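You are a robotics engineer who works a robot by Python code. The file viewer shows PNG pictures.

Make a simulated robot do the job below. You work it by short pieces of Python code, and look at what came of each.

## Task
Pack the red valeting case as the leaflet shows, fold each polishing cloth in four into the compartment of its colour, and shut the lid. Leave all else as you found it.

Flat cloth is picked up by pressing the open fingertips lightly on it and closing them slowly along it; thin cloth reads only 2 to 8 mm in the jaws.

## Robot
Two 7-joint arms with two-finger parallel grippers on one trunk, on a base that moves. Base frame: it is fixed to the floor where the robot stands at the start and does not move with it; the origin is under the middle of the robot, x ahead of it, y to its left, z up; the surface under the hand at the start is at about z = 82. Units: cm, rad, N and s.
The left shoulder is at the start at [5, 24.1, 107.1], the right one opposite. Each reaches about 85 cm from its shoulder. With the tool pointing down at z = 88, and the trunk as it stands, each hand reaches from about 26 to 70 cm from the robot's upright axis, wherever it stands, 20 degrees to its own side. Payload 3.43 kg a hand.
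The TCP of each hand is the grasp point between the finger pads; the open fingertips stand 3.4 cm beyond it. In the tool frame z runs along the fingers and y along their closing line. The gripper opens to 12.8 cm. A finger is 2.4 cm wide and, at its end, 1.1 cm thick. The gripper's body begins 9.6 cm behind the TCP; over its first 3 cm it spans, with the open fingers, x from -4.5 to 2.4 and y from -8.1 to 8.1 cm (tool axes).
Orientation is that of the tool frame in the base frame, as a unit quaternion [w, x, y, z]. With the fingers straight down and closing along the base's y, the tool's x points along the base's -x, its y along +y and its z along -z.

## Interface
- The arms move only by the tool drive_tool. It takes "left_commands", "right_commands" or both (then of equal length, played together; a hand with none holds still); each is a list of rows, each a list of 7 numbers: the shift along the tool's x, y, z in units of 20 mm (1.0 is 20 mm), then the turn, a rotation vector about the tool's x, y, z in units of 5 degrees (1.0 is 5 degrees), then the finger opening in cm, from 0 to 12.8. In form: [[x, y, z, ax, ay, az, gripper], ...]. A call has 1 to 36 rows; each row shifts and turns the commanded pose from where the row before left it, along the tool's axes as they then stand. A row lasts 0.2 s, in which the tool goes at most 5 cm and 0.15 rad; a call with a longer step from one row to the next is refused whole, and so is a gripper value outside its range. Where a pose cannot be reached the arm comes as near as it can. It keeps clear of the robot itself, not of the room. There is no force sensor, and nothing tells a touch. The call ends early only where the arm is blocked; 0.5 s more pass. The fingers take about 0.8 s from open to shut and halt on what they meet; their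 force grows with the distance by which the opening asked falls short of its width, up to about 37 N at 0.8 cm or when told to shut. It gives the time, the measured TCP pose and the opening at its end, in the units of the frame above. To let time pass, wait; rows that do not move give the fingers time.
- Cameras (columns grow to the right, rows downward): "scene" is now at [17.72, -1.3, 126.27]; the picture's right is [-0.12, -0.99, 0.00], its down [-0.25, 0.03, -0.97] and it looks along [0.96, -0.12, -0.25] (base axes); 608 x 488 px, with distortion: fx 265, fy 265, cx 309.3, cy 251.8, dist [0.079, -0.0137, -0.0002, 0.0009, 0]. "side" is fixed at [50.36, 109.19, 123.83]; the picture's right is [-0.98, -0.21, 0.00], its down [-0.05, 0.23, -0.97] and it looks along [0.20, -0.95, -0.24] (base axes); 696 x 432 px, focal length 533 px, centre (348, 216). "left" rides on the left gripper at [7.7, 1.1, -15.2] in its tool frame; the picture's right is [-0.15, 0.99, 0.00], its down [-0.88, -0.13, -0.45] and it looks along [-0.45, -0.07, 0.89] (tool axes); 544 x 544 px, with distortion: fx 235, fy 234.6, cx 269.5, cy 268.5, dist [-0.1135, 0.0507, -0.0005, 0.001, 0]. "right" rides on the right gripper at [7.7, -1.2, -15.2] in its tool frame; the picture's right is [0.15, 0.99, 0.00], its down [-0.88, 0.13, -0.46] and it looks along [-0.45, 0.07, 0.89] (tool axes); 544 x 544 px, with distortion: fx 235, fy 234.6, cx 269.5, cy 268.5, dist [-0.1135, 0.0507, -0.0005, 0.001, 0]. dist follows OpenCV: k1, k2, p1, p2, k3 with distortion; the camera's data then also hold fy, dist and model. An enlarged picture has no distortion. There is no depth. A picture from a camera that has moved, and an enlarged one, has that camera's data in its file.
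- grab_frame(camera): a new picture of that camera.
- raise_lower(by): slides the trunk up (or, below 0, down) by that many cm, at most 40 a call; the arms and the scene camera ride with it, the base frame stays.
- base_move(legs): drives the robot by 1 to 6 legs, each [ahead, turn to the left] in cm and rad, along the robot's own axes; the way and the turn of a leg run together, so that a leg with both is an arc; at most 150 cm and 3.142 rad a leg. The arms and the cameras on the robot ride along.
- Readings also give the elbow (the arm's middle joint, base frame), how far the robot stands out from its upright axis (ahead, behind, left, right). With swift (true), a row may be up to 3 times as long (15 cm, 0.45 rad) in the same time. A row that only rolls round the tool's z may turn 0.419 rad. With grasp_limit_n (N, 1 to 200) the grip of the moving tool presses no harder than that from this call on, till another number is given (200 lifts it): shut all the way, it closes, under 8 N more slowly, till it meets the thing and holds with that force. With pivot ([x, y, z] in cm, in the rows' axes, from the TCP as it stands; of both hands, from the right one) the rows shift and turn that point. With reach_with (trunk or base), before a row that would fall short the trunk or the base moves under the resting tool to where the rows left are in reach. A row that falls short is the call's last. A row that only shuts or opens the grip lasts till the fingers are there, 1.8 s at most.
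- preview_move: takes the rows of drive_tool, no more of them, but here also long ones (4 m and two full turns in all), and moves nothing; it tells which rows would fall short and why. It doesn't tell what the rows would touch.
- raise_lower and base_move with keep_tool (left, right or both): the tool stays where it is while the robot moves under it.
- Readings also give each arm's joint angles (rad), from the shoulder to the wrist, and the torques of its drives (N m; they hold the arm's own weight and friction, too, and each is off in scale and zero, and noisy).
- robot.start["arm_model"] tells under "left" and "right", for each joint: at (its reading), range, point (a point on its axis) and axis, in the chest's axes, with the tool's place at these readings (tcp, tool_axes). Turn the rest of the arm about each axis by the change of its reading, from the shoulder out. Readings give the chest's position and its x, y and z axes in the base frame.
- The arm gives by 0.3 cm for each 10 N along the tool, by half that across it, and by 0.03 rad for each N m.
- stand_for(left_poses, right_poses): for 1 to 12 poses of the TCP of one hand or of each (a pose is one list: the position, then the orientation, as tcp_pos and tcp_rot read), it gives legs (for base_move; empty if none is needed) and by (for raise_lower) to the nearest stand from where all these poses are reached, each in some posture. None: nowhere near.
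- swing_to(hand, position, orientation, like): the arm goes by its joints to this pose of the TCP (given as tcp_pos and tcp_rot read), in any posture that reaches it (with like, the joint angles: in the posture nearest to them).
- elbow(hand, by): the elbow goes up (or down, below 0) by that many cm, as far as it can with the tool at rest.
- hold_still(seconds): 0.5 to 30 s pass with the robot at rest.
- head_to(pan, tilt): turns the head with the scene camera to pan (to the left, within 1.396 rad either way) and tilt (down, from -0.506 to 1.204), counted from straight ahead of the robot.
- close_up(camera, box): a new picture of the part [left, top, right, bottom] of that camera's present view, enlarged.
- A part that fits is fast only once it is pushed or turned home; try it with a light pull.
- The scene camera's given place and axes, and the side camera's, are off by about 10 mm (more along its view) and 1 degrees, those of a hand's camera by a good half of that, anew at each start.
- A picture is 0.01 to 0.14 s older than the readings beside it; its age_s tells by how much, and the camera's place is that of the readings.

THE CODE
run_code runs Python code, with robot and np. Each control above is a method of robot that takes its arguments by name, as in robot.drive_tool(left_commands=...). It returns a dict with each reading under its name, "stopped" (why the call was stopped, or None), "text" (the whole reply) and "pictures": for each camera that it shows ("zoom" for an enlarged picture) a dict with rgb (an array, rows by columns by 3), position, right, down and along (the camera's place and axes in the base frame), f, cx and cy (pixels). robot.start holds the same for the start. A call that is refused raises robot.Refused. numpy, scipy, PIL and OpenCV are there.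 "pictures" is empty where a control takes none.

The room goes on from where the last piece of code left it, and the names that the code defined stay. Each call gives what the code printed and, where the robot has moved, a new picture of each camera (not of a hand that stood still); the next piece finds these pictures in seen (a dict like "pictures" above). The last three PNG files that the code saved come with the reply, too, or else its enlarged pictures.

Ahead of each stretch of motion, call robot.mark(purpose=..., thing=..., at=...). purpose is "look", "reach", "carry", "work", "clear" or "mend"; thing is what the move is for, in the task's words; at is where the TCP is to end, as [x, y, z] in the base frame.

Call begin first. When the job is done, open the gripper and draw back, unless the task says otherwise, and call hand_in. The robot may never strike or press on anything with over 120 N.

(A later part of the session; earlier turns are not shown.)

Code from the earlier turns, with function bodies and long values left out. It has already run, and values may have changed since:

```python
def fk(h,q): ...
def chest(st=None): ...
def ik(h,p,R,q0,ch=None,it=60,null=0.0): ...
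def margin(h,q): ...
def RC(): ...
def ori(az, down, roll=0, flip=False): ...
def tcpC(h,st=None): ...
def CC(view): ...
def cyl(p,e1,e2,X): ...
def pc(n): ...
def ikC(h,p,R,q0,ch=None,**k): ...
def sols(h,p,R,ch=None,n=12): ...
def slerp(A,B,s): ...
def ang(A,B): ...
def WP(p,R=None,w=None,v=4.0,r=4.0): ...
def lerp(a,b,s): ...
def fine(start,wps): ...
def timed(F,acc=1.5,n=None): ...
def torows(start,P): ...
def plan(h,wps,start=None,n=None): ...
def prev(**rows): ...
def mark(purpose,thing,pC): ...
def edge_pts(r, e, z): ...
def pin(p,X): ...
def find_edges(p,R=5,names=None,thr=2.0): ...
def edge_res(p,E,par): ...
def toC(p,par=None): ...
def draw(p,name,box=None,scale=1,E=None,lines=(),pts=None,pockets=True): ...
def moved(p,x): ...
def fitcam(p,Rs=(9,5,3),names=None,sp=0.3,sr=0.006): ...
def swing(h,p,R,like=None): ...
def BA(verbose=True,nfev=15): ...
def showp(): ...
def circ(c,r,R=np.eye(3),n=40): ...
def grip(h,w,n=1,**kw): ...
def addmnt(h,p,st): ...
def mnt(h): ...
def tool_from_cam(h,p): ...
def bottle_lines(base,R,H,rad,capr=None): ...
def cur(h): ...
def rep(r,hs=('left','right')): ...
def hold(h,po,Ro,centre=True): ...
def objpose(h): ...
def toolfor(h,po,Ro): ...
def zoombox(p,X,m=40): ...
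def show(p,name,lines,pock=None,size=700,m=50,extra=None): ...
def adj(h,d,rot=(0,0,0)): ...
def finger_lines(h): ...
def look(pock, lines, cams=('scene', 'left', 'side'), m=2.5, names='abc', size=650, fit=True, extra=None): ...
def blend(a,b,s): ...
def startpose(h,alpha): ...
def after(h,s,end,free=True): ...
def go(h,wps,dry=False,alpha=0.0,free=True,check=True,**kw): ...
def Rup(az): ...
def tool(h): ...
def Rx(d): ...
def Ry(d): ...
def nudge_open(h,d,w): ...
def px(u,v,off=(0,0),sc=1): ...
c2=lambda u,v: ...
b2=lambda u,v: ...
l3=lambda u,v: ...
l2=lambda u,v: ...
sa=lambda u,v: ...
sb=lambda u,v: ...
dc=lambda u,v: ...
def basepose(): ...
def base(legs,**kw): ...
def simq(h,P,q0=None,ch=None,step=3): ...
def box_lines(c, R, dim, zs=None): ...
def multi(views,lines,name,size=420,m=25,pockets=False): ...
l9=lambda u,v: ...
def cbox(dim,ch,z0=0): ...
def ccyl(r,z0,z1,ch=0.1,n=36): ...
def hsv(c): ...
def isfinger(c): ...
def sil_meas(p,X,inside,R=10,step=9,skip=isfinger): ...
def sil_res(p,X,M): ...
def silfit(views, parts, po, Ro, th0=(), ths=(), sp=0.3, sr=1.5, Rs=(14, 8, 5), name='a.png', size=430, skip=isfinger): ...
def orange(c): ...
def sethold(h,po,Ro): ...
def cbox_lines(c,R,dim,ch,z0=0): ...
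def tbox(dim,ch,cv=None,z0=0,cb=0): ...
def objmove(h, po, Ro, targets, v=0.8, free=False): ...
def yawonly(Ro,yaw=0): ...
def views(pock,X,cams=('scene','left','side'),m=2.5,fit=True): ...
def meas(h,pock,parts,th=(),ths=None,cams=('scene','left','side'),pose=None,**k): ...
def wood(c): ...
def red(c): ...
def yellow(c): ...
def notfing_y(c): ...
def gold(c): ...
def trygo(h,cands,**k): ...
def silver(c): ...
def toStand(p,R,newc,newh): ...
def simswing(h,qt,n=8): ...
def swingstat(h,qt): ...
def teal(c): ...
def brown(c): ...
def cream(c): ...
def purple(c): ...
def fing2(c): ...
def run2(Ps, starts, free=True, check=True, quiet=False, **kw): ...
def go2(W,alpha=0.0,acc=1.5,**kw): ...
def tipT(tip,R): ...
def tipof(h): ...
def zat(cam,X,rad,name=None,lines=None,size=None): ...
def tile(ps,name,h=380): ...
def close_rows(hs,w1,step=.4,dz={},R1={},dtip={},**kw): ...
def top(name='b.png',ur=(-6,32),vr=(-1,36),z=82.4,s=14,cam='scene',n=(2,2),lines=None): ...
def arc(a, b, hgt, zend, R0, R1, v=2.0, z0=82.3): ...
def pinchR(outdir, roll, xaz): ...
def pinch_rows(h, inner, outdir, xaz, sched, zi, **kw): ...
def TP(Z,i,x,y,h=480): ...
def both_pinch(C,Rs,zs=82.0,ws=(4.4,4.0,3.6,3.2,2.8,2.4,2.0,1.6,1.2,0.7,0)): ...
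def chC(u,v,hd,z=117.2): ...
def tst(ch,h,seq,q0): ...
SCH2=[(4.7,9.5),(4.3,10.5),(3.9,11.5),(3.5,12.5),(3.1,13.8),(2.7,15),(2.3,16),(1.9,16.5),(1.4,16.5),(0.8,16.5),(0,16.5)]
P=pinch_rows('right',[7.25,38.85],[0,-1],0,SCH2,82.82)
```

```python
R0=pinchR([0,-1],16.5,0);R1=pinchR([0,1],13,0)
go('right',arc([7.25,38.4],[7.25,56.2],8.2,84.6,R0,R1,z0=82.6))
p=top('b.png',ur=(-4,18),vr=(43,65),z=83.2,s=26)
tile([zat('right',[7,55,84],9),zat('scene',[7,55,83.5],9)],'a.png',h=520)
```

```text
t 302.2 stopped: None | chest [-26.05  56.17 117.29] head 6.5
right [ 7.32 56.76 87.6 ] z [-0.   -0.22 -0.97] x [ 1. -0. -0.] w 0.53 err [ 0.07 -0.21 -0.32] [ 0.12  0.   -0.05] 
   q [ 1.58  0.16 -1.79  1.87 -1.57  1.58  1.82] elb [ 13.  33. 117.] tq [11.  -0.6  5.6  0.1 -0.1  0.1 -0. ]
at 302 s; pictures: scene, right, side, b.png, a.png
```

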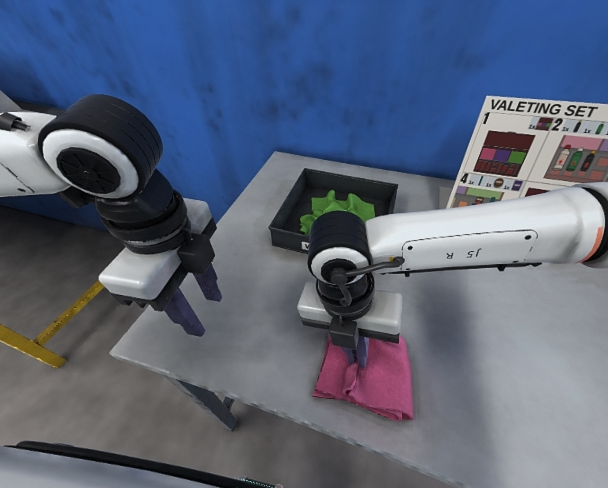

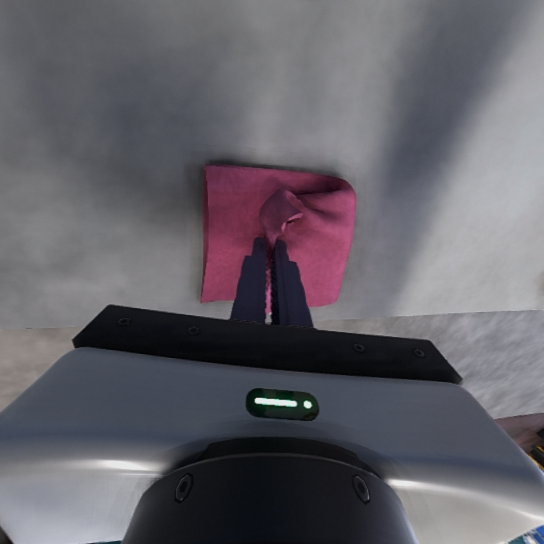

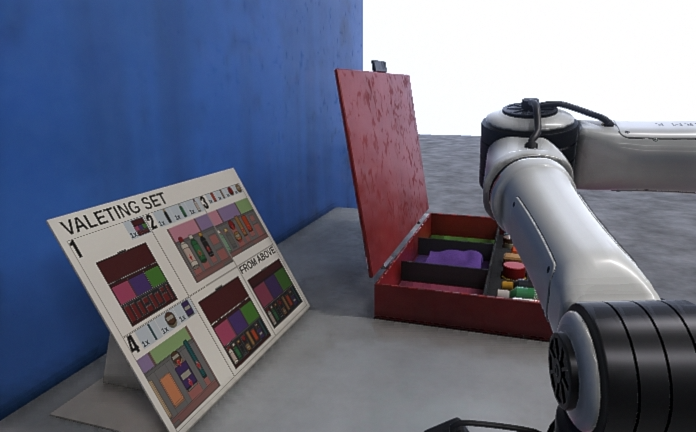

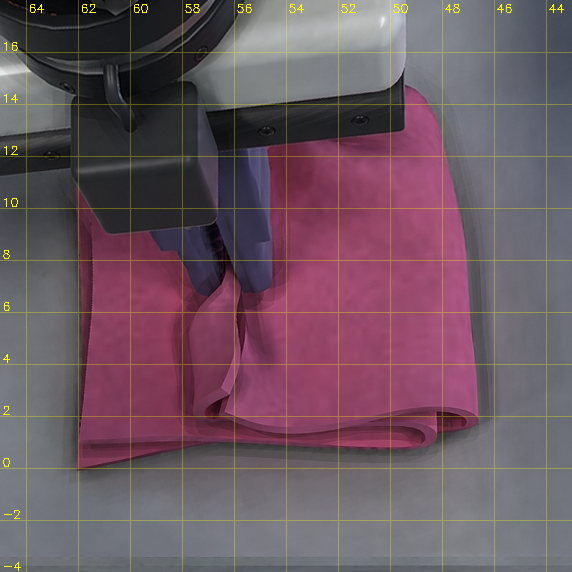

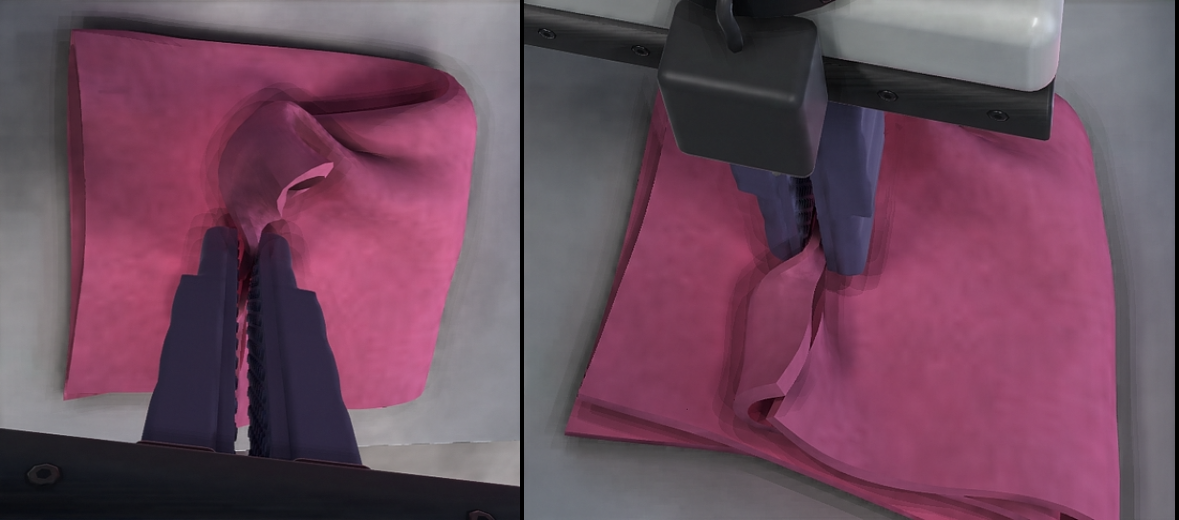

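```python
RF2=pinchR([0,1],4,0)
mark('clear','pink cloth',[7.25,59.4,88.2])
go('right',[WP(tipT([7.25,59.2,84.8],RF2),RF2,w=6.0,v=0.9)])
p=top('b.png',ur=(-4,18),vr=(43,65),z=83.6,s=26,cam='right')
tile([zat('right',[7,55,84],9),zat('scene',[7,55,83.5],9)],'a.png',h=520)
```

```text
t 303.6 stopped: None | chest [-26.06  56.16 117.28] head 6.5
right [ 7.25 59.55 88.29] z [-0.   -0.07 -1.  ] x [ 1.  0. -0.] w 6.02 err [0.   0.12 0.1 ] [-0.08  0.06  0.01] 
   q [ 1.56  0.2  -1.74  1.9  -1.62  1.48  1.82] elb [ 13.  32. 117.] tq [11.  -0.8  6.1  0.1 -0.2 -0.1 -0.1]
at 304 s; pictures: scene, right, side, b.png, a.png
```

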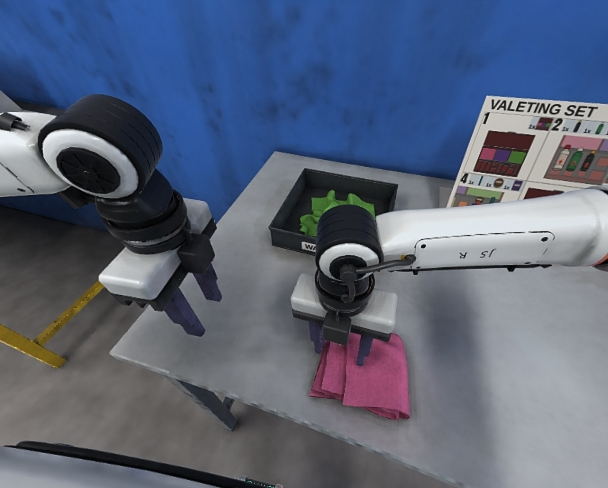

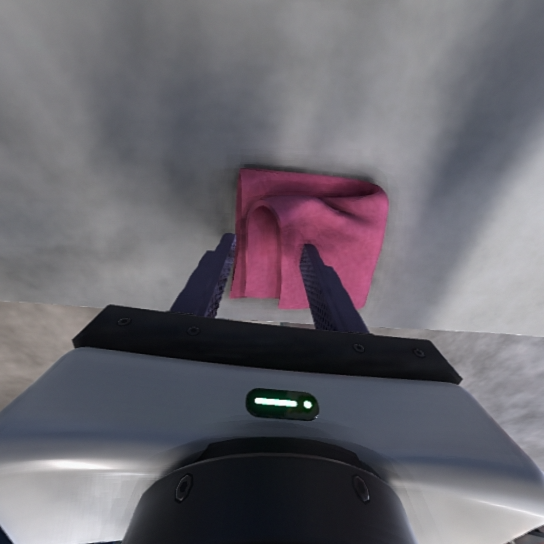

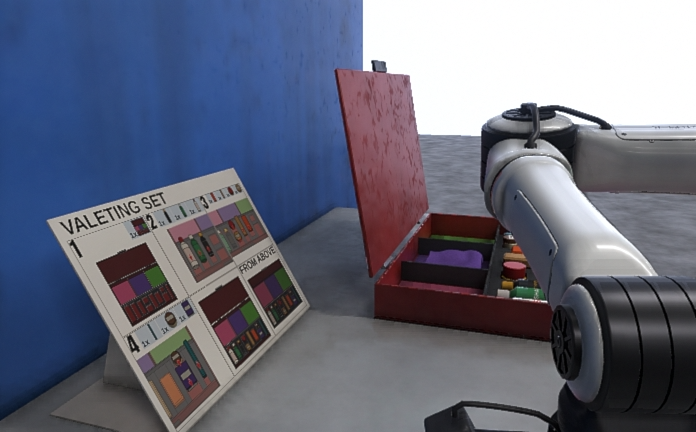

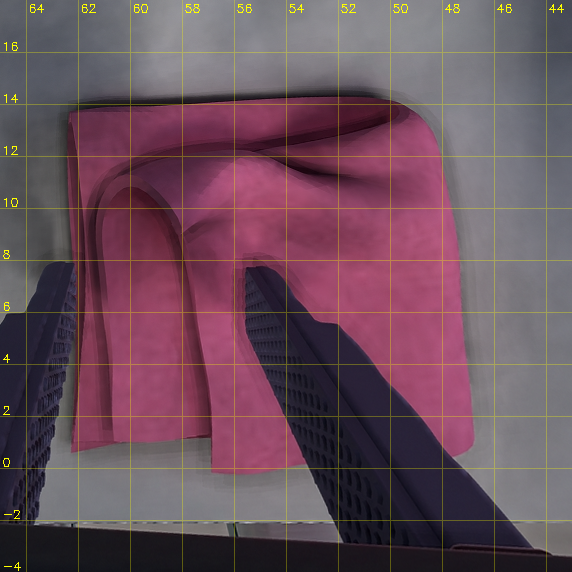

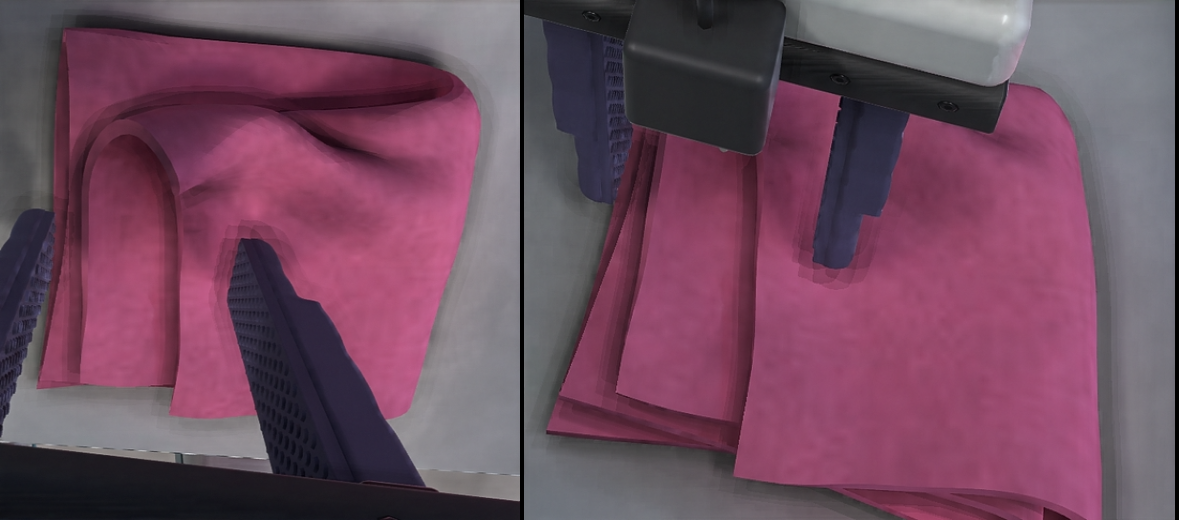

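```python
mark('mend','pink cloth',[7.8,62.6,87.3])
t0=tipof('right');print(t0)
go('right',[WP(tipT([7.25,59.2,83.85],RF2),RF2,v=0.7,r=0.3),WP(tipT([7.85,62.5,83.85],RF2),RF2,v=0.6)],free=False)
p=top('b.png',ur=(-4,18),vr=(43,67),z=83.6,s=26,cam='right')
tile([zat('right',[7,55,84],9),zat('scene',[7,55,83.5],9)],'a.png',h=520)
```

```text
[ 7.25 59.31 84.9 ]
t 305.4 stopped: None | chest [-26.06  56.16 117.28] head 6.5
right [ 7.76 62.82 87.15] z [-0.   -0.07 -1.  ] x [ 1. -0. -0.] w 6.02 err [-0.09  0.08 -0.09] [-0.19  0.08 -0.11] 
   q [ 1.53  0.09 -1.74  1.77 -1.62  1.48  1.8 ] elb [ 13.  35. 116.] tq [11.5 -1.7  6.  -0.2 -0.1 -0.  -0.1]
at 305 s; pictures: scene, right, side, b.png, a.png
```

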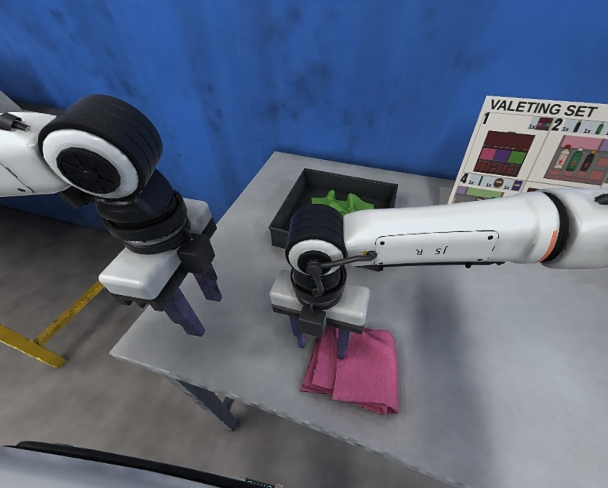

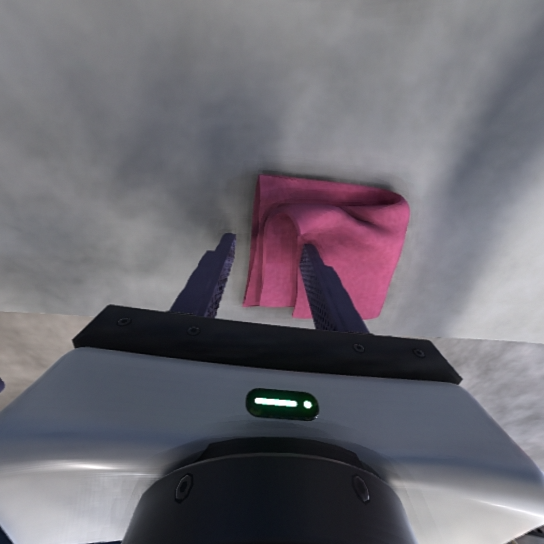

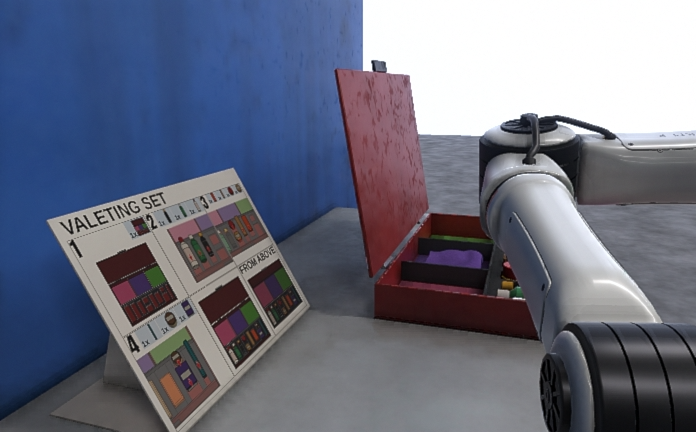

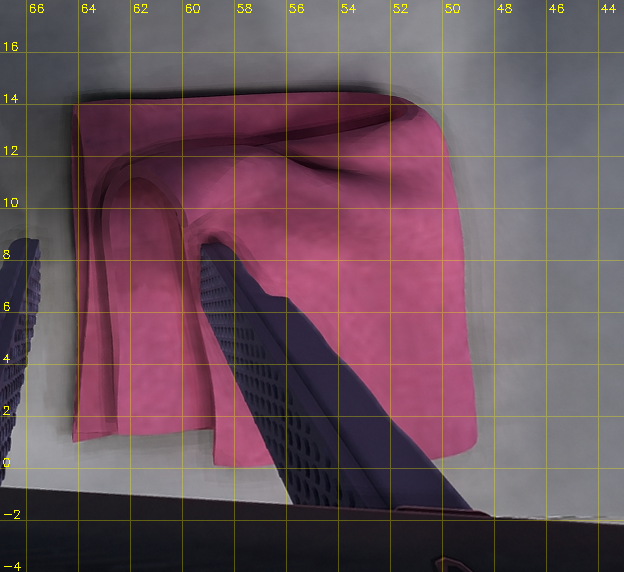

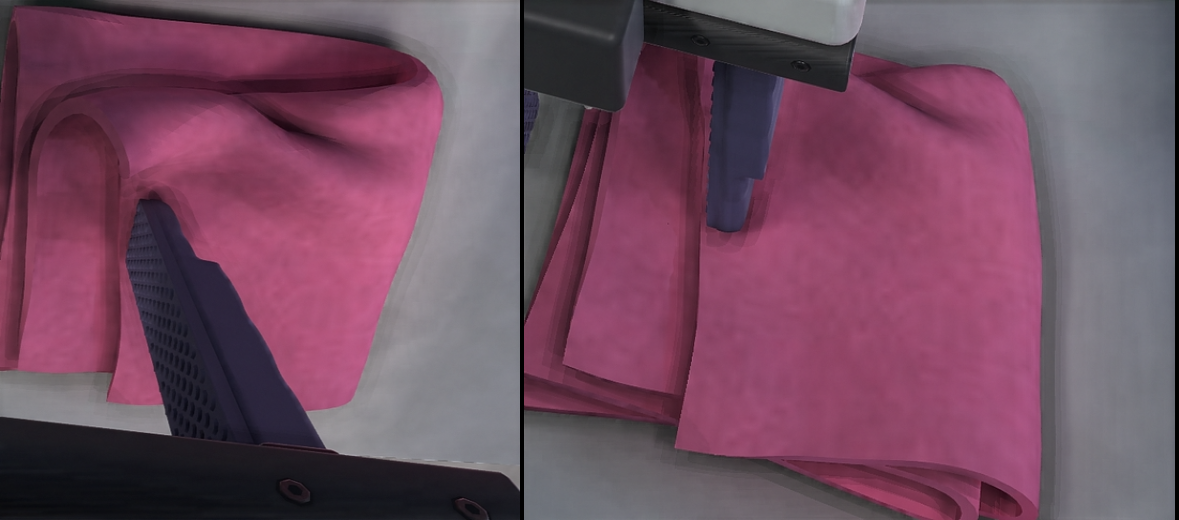

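```python
def pin_rows(pinned,d,xaz,ws,zp,dz):
    # pinned: (u,v) of the still finger's inner face; d: horizontal direction from the moving finger to it; dz: moving tip's height above it
    o=np.array([d[0],d[1],0.]);o/=np.linalg.norm(o);P=[]
    for w in ws:
        ro=np.degrees(np.arcsin(min(.3,dz/(w+1.1))));R=pinchR(d,ro,xaz);y=R[:,1]*np.sign(R[:,1]@o)
        P.append((tipT(np.r_[pinned,zp]+o*.55-y*(w/2+.55),R),R,w))
    return P
P=pin_rows([5.6,61.9],[0,1],0,[6.0,5.6,5.2,4.8,4.4,4.0,3.6,3.2],83.3,0.55)
p0,R0,_=P[0];print(p0+3.4*R0[:,2])
mark('mend','pink cloth',P[-1][0])
go('right',[WP(tool('right')[0]+[0,0,2.2],RF2,v=1.5,r=1),WP(p0+[0,0,2.4],R0,v=1.5,r=1),WP(p0,R0,v=0.8)],free=False)
r=run2({'right':P[1:]},{'right':startpose('right',0)},free=False)
p=top('b.png',ur=(-4,18),vr=(43,67),z=83.6,s=26,cam='right')
tile([zat('right',[7,57,84],9),zat('scene',[7,57,83.5],9)],'a.png',h=520)
```

```text
[ 5.6  58.91 83.58]
t 307.1 stopped: None | chest [-26.06  56.16 117.31] head 6.5
right [ 5.39 59.13 86.96] z [ 0.   -0.08 -1.  ] x [ 1. -0.  0.] w 6.02 err [-0.21 -0.05 -0.  ] [-0.05 -0.12 -0.07] 
   q [ 1.55  0.19 -1.77  1.95 -1.65  1.46  1.89] elb [ 12.  33. 116.] tq [10.8 -1.6  5.3  0.3 -0.  -0.1 -0.1]
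t 308.9 stopped: None | chest [-26.07  56.16 117.3 ] head 6.5
right [ 5.65 60.74 87.03] z [ 0.   -0.13 -0.99] x [1. 0. 0.] w 3.13 err [ 0.05 -0.01  0.08] [-0.01 -0.14  0.08] 
   q [ 1.55  0.1  -1.77  1.86 -1.61  1.5   1.87] elb [ 13.  35. 116.] tq [10.7 -0.8  5.3 -0.1 -0.1 -0.2 -0.1]
at 309 s; pictures: scene, right, side, b.png, a.png
```

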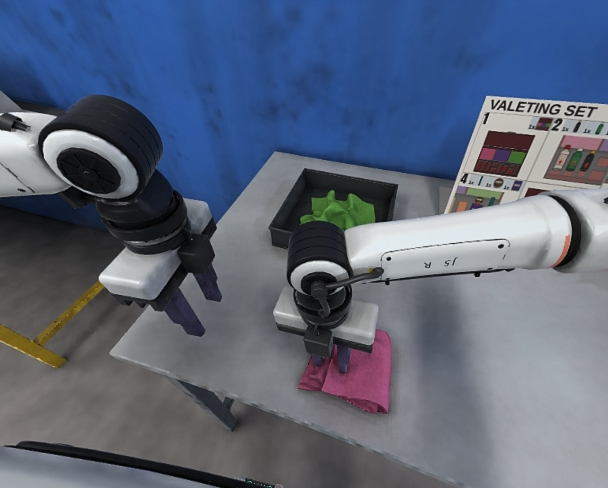

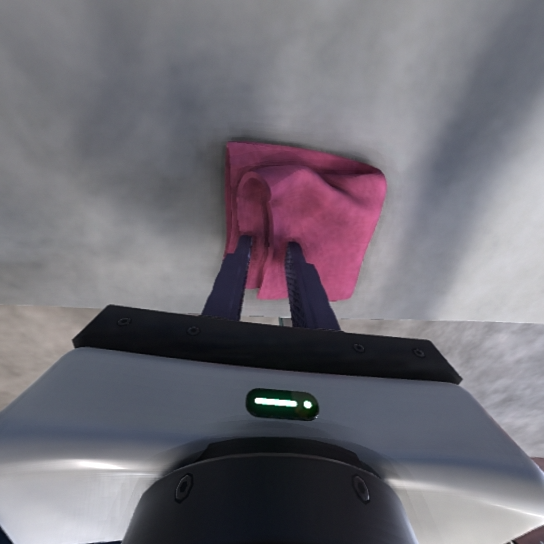

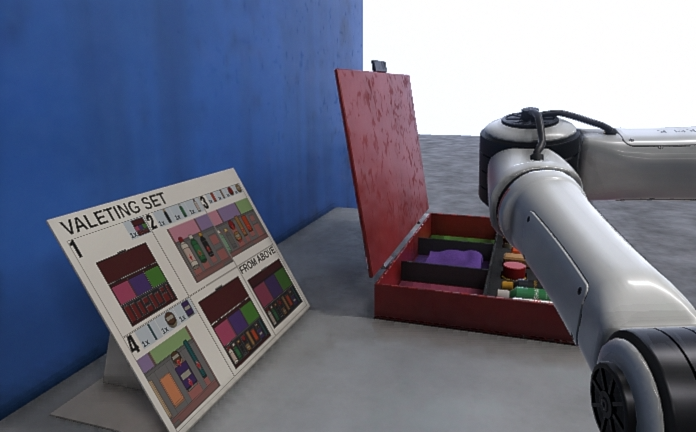

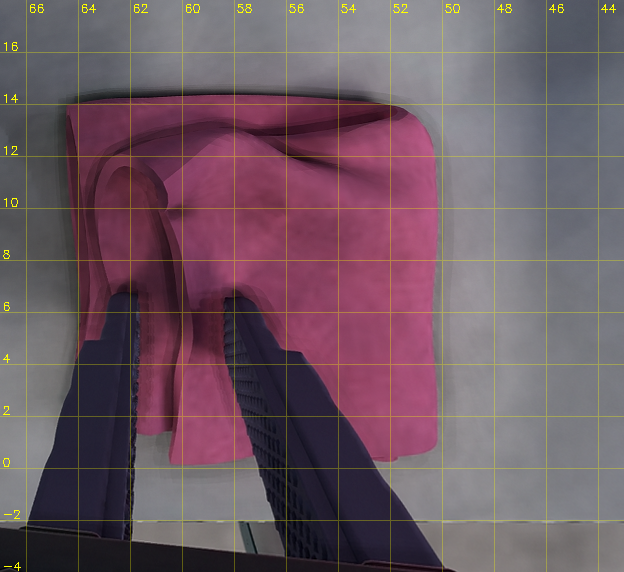

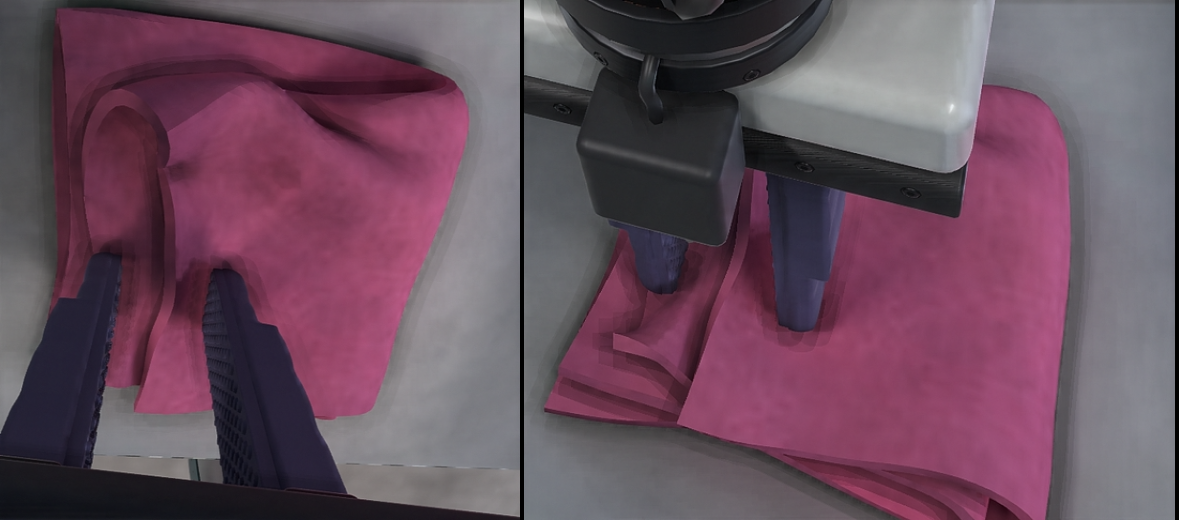

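```python
def hold_rows(pinned,d,xaz,sched,zp):
    # pinned finger's inner face at (u,v), tip height zp; the other lies in direction d; sched: (w, dz of other tip)
    o=np.array([d[0],d[1],0.]);o/=np.linalg.norm(o);P=[]
    for w,dz in sched:
        ww=max(w,0.6);ro=np.degrees(np.arcsin(np.clip(-dz/(ww+1.1),-.45,.45)));R=pinchR(d,ro,xaz);y=R[:,1]*np.sign(R[:,1]@o)
        P.append((tipT(np.r_[pinned,zp]-o*.55+y*(ww/2+.55),R),R,w))
    return P
P=hold_rows([5.6,58.7],[0,1],0,[(3.2,-.3),(3.6,-.05),(4.1,0.0),(4.5,0.0)],83.87)
r=run2({'right':P},{'right':startpose('right',0)},free=False)
p=top('b.png',ur=(-4,18),vr=(45,69),z=83.6,s=26,cam='right')
tile([zat('right',[6,60,84],6),zat('scene',[5,60,83.5],6)],'a.png',h=560)
```

```text
t 310.1 stopped: None | chest [-26.07  56.16 117.3 ] head 6.5
right [ 5.57 60.92 87.24] z [ 0. -0. -1.] x [1. 0. 0.] w 4.5 err [-0.03 -0.03 -0.03] [-0.05 -0.14  0.08] 
   q [ 1.54  0.19 -1.75  1.95 -1.67  1.41  1.88] elb [ 13.  32. 116.] tq [11.3 -2.   6.  -0.5 -0.1 -0.1 -0.2]
at 310 s; pictures: scene, right, side, b.png, a.png
```

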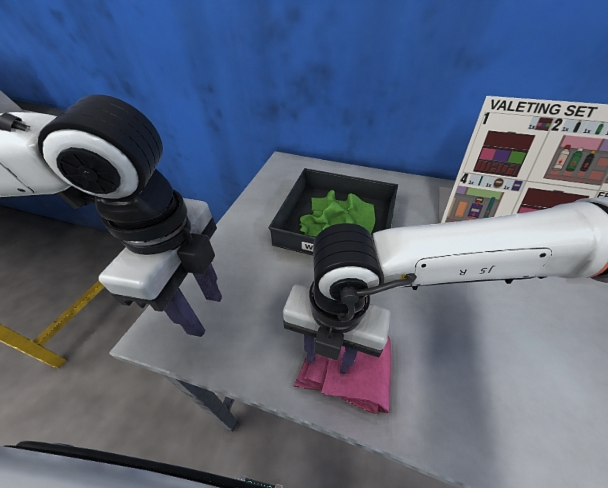

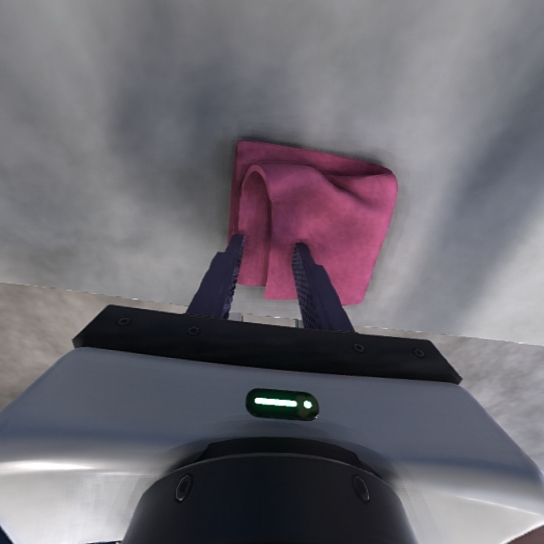

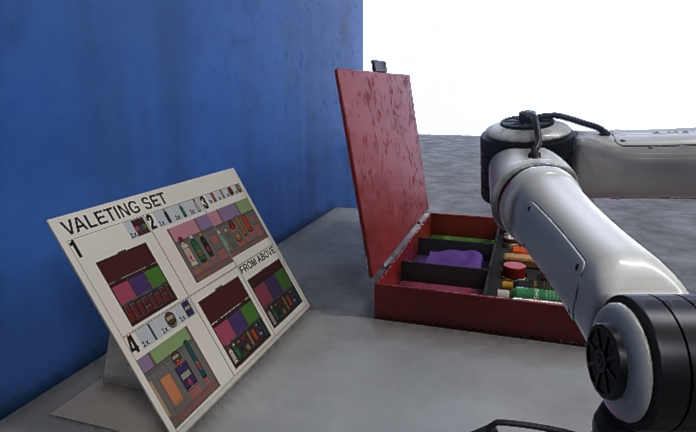

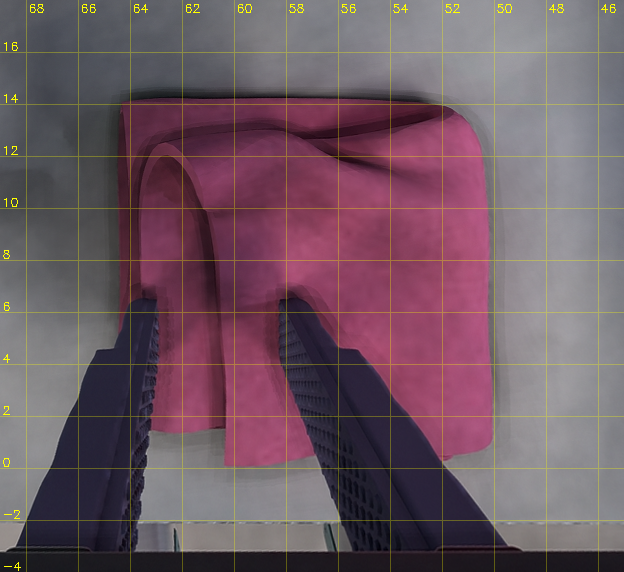

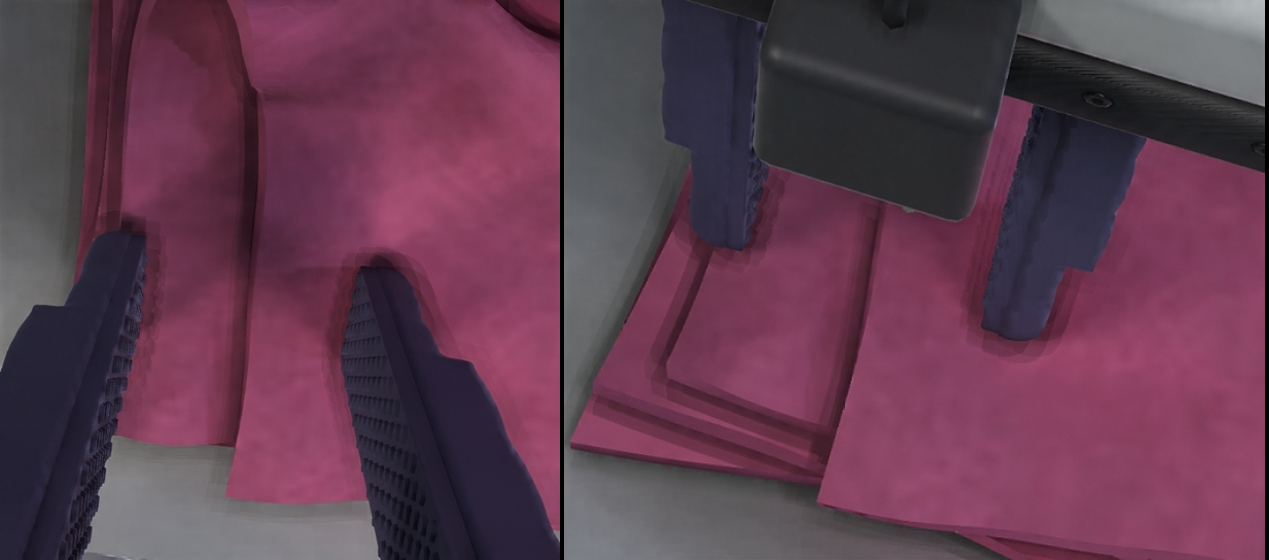

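```python
P=hold_rows([5.6,58.7],[0,1],0,[(3.8,-.08),(3.1,-.2),(2.6,-.27),(2.2,-.27),(1.8,-.27),(1.4,-.22),(1.0,-.15),(0.5,-.1),(0,-.1)],83.87)
r=run2({'right':P},{'right':startpose('right',0)},free=False)
tile([zat('right',[6,60,84],6),zat('scene',[5,60,83.5],6)],'a.png',h=560)
```

```text
t 312.6 stopped: None | chest [-26.08  56.15 117.31] head 6.5
right [ 5.53 59.29 87.39] z [ 0.   -0.06 -1.  ] x [1. 0. 0.] w 0.24 err [-0.07  0.09  0.17] [ 0.04 -0.17  0.17] 
   q [ 1.55  0.2  -1.76  1.97 -1.65  1.46  1.88] elb [ 13.  32. 117.] tq [10.2 -1.2  4.9 -0.1 -0.1 -0.2 -0.1]
at 313 s; pictures: scene, right, side, a.png
```

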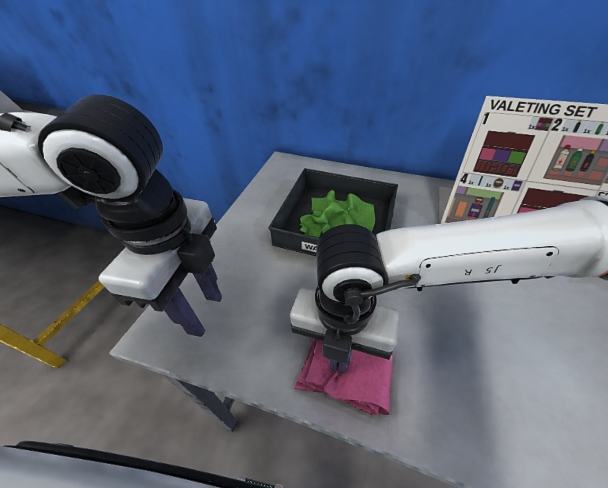

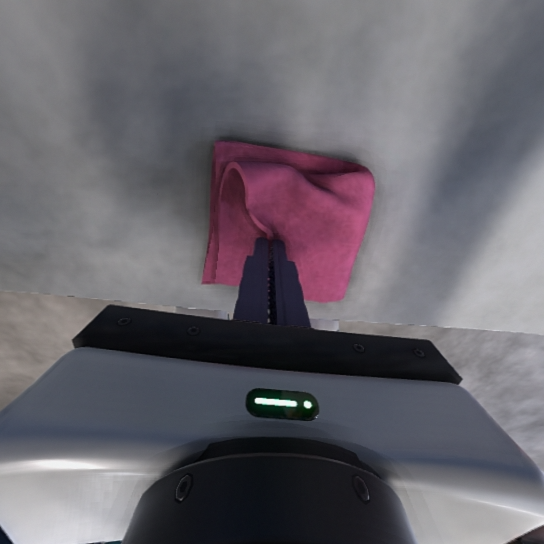

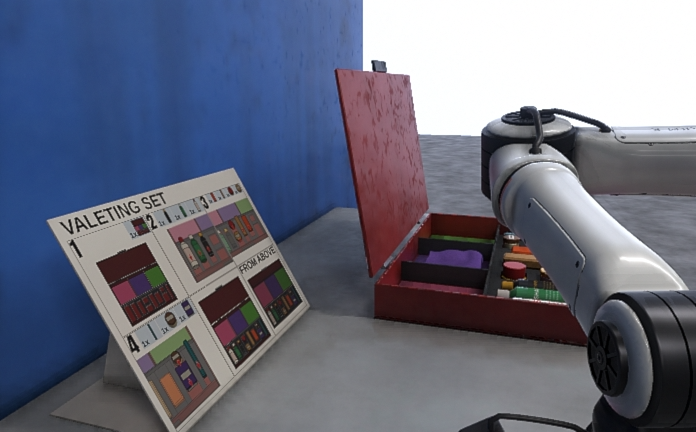

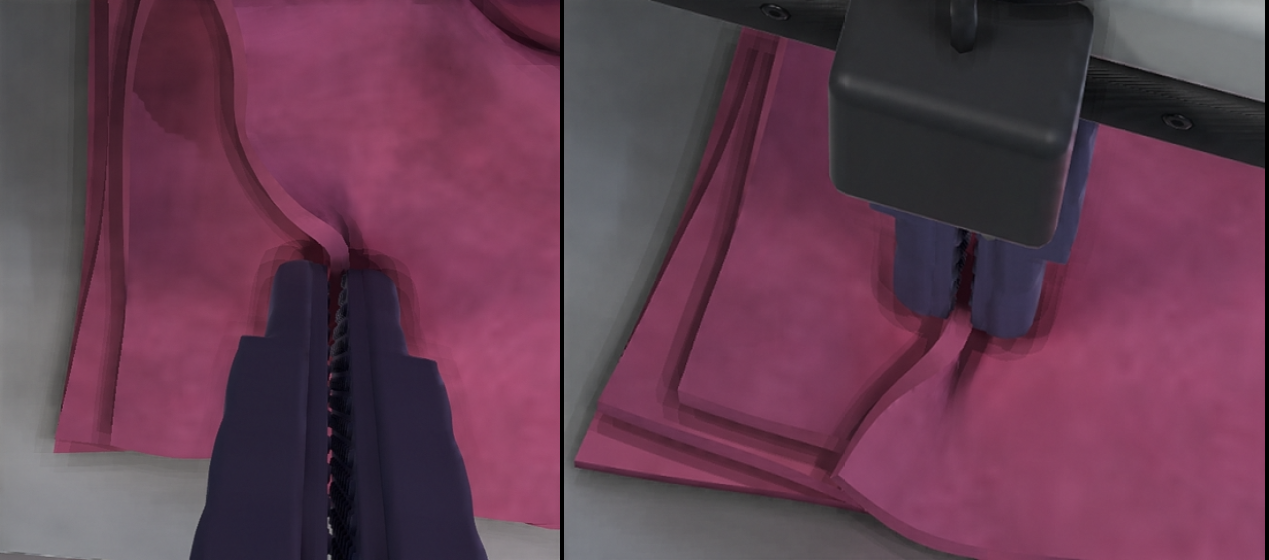

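```python
Rv=pinchR([0,1],8,0)
mark('mend','pink cloth',[6.4,62.4,88])
go('right',[WP(tipT([5.8,59.6,86.6],Rv),Rv,v=1.0,r=1.2),WP(tipT([6.2,61.2,86.4],Rv),Rv,v=1.0,r=1.2),WP(tipT([6.4,61.9,84.7],Rv),Rv,v=0.8)])
p=top('b.png',ur=(-4,18),vr=(45,69),z=83.6,s=26,cam='right')
tile([zat('right',[7,58,84],9),zat('scene',[6,58,83.5],9)],'a.png',h=560)
```

```text
t 314.5 stopped: None | chest [-26.06  56.15 117.3 ] head 6.5
right [ 6.34 62.57 88.25] z [ 0.   -0.14 -0.99] x [1. 0. 0.] w 0.24 err [-0.06  0.19  0.18] [ 0.08 -0.12  0.04] 
   q [ 1.57  0.04 -1.75  1.78 -1.57  1.53  1.84] elb [ 13.  37. 117.] tq [11.4 -1.   5.9 -0.3 -0.2 -0.  -0. ]
at 314 s; pictures: scene, right, side, b.png, a.png
```

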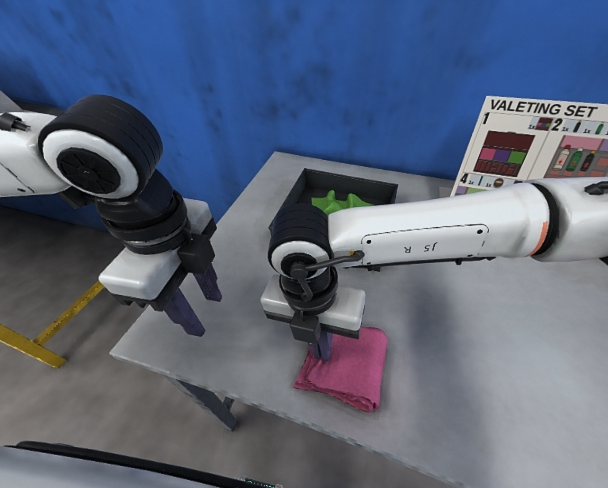

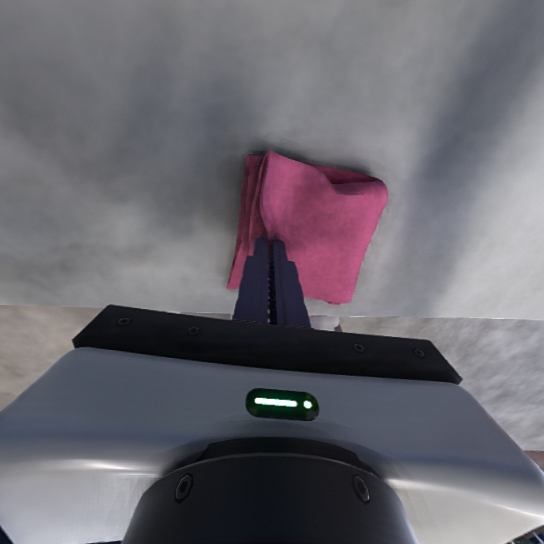

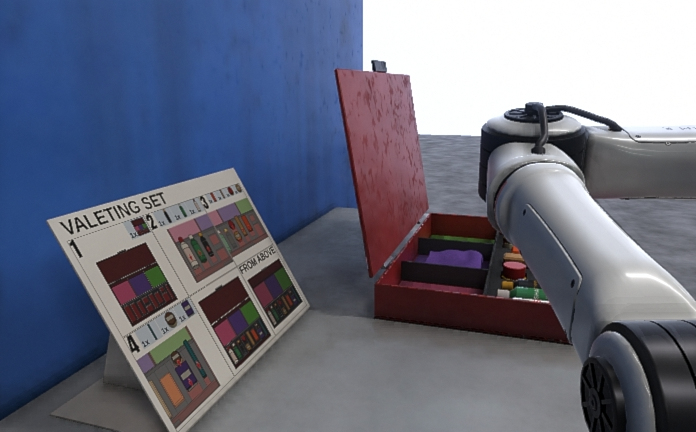

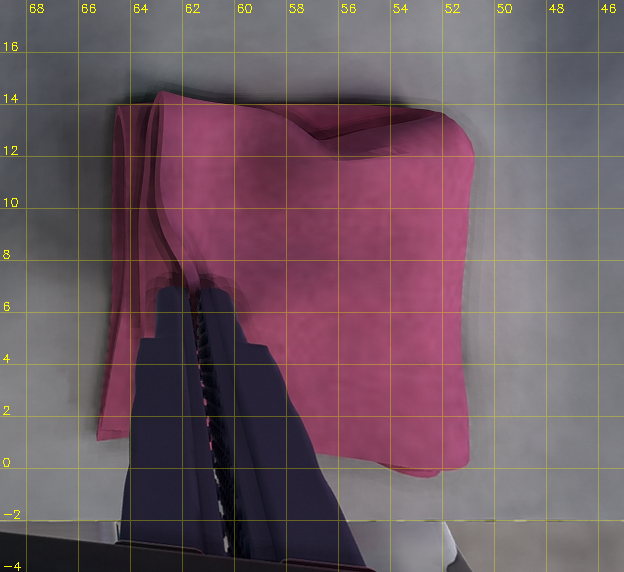

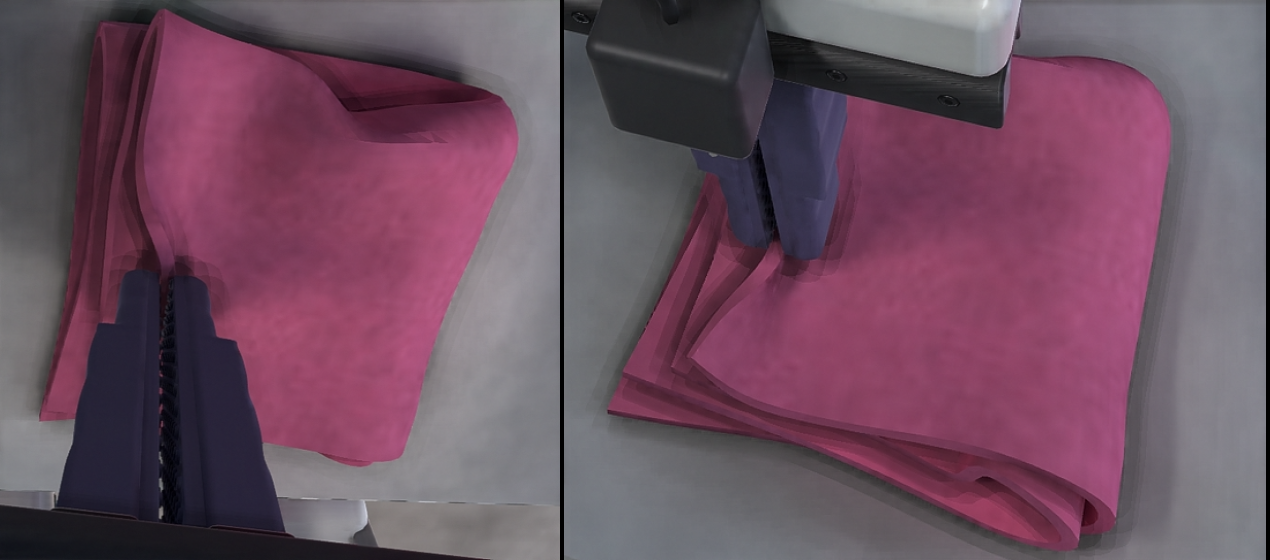

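```python
mark('clear','pink cloth',[6.4,64,90])
P0=pinch_rows('right',[7.0,55.0],[0,-1],0,[(5.0,18)],84.7)
p0,R0,_=P0[0];tp=p0+3.4*R0[:,2]
go('right',[WP(tipT([6.4,62.4,84.8],Rv),Rv,v=0.6,r=.2),WP(tipT([6.4,63.7,85.0],Rv),Rv,w=3.0,v=0.7,r=.5),WP(tipT([6.4,63.5,88.2],RF2),RF2,w=3.6,v=2,r=2)])
mark('reach','pink cloth',p0)
go('right',[WP(tipT([7.0,tp[1]-.2,88.0],R0),R0,w=5.0,v=3,r=3),WP(p0,R0,w=5.0,v=1.3)])
p=top('b.png',ur=(-4,18),vr=(45,69),z=83.6,s=26,cam='right')
tile([zat('right',[7,54,84],8),zat('scene',[6,57,83.5],9)],'a.png',h=560)
```

```text
t 315.9 stopped: None | chest [-26.07  56.15 117.3 ] head 6.5
right [ 6.28 63.62 91.62] z [-0.   -0.07 -1.  ] x [ 1. -0. -0.] w 3.66 err [-0.12 -0.12  0.03] [-0.06  0.05 -0.13] 
   q [ 1.61  0.07 -1.67  1.81 -1.54  1.54  1.85] elb [ 13.  36. 118.] tq [11.6 -1.   6.1 -0.6  0.   0.1 -0.1]
t 317.8 stopped: None | chest [-26.06  56.15 117.31] head 6.5
right [ 6.99 51.8  87.24] z [ 0.    0.31 -0.95] x [ 1. -0.  0.] w 4.94 err [-0.01  0.21  0.25] [-0.11 -0.04 -0.02] 
   q [ 1.42  0.8  -1.71  2.29 -1.83  1.15  1.64] elb [  7.  15. 114.] tq [ 9.  -1.1  5.2  1.1 -0.2 -0.4 -0. ]
at 318 s; pictures: scene, right, side, b.png, a.png
```

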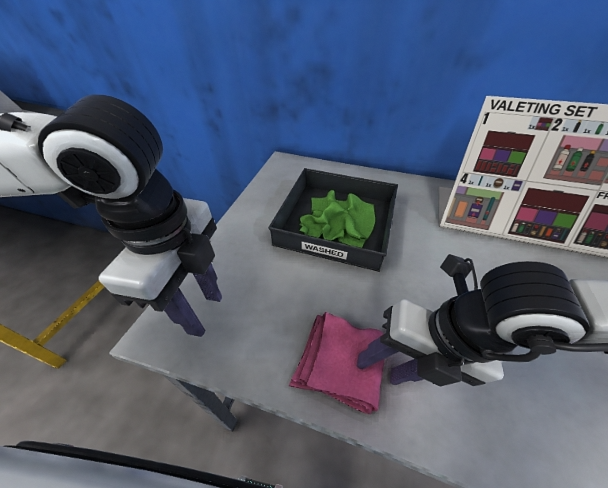

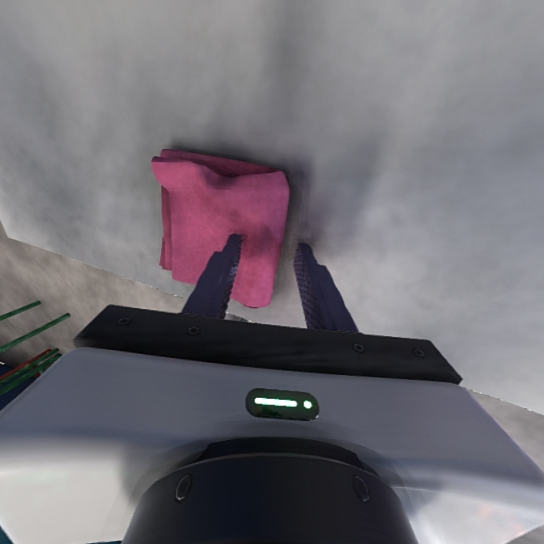

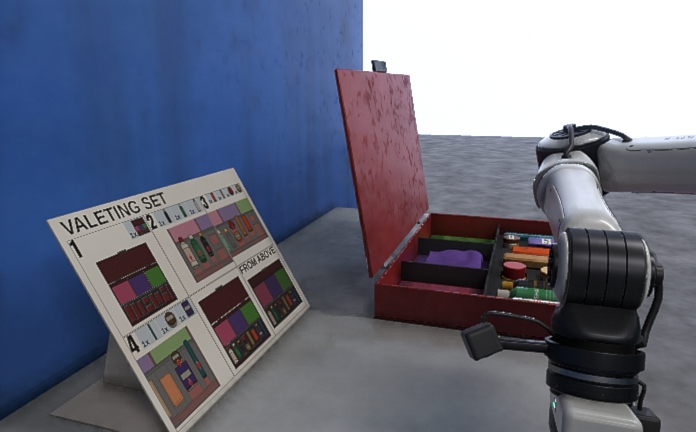

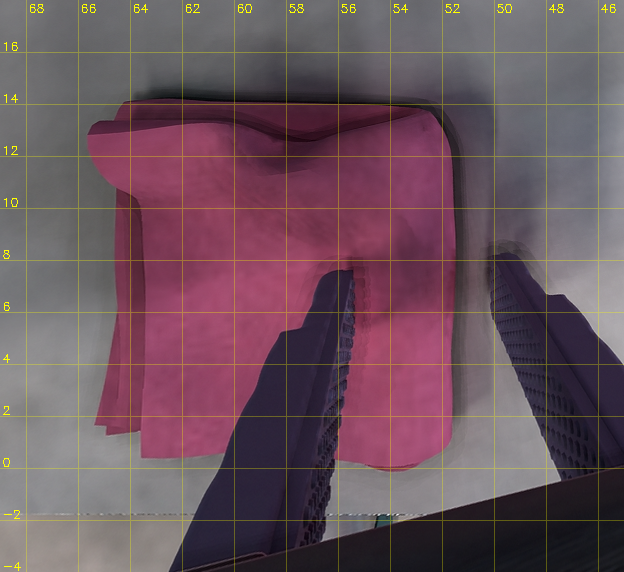

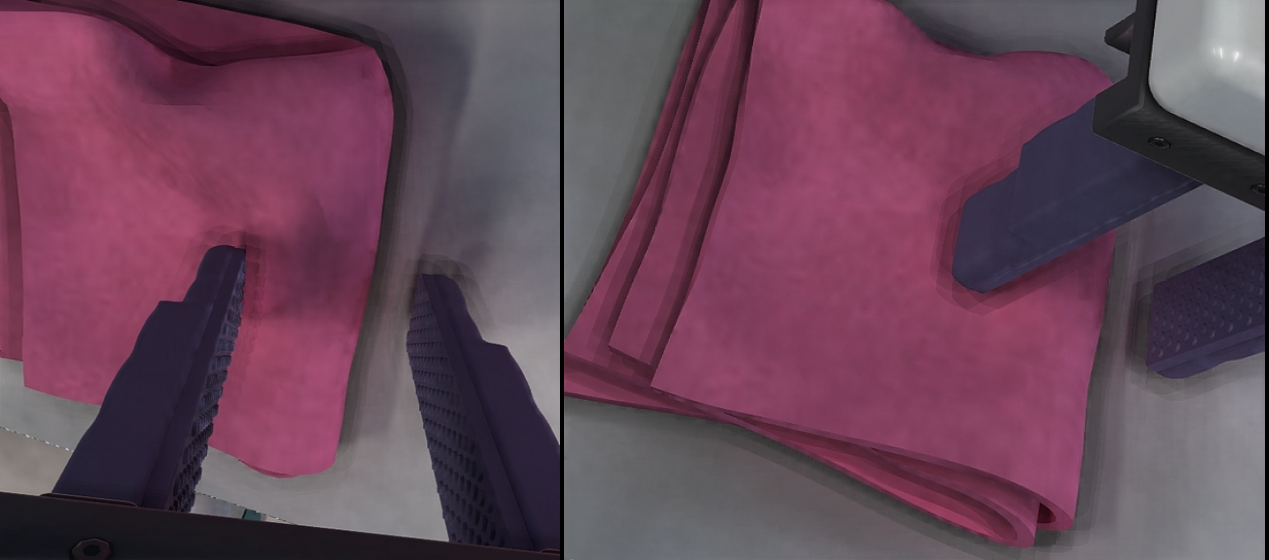

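```python
P=pinch_rows('right',[7.0,55.6],[0,-1],0,[(5.0,18)],84.75)+pinch_rows('right',[7.0,55.7],[0,-1],0,[(5.0,18.5)],84.2)+pinch_rows('right',[7.0,55.7],[0,-1],0,[(4.6,19.7),(4.2,21),(3.8,22.6),(3.4,24.5),(3.0,26.5),(2.6,28),(2.2,29),(1.7,29.6),(1.2,30.2),(0,30.8)],84.05)
mark('work','pink cloth',P[-1][0])
r=run2({'right':P},{'right':startpose('right',0)},free=False)
tile([zat('right',[7,55,84.5],8),zat('scene',[6,56,84],8)],'b.png',h=560)
```

```text
t 320.6 stopped: None | chest [-26.07  56.15 117.31] head 6.6
right [ 6.99 53.7  86.53] z [ 0.    0.51 -0.86] x [1. 0. 0.] w 1.13 err [-0.01  0.1   0.1 ] [-0.1  -0.12  0.02] 
   q [ 1.3   0.9  -1.69  2.29 -1.9   0.9   1.53] elb [  4.  12. 111.] tq [ 7.6  0.2  4.3  1.5  0.1 -0.5 -0.2]
at 321 s; pictures: scene, right, side, b.png
```

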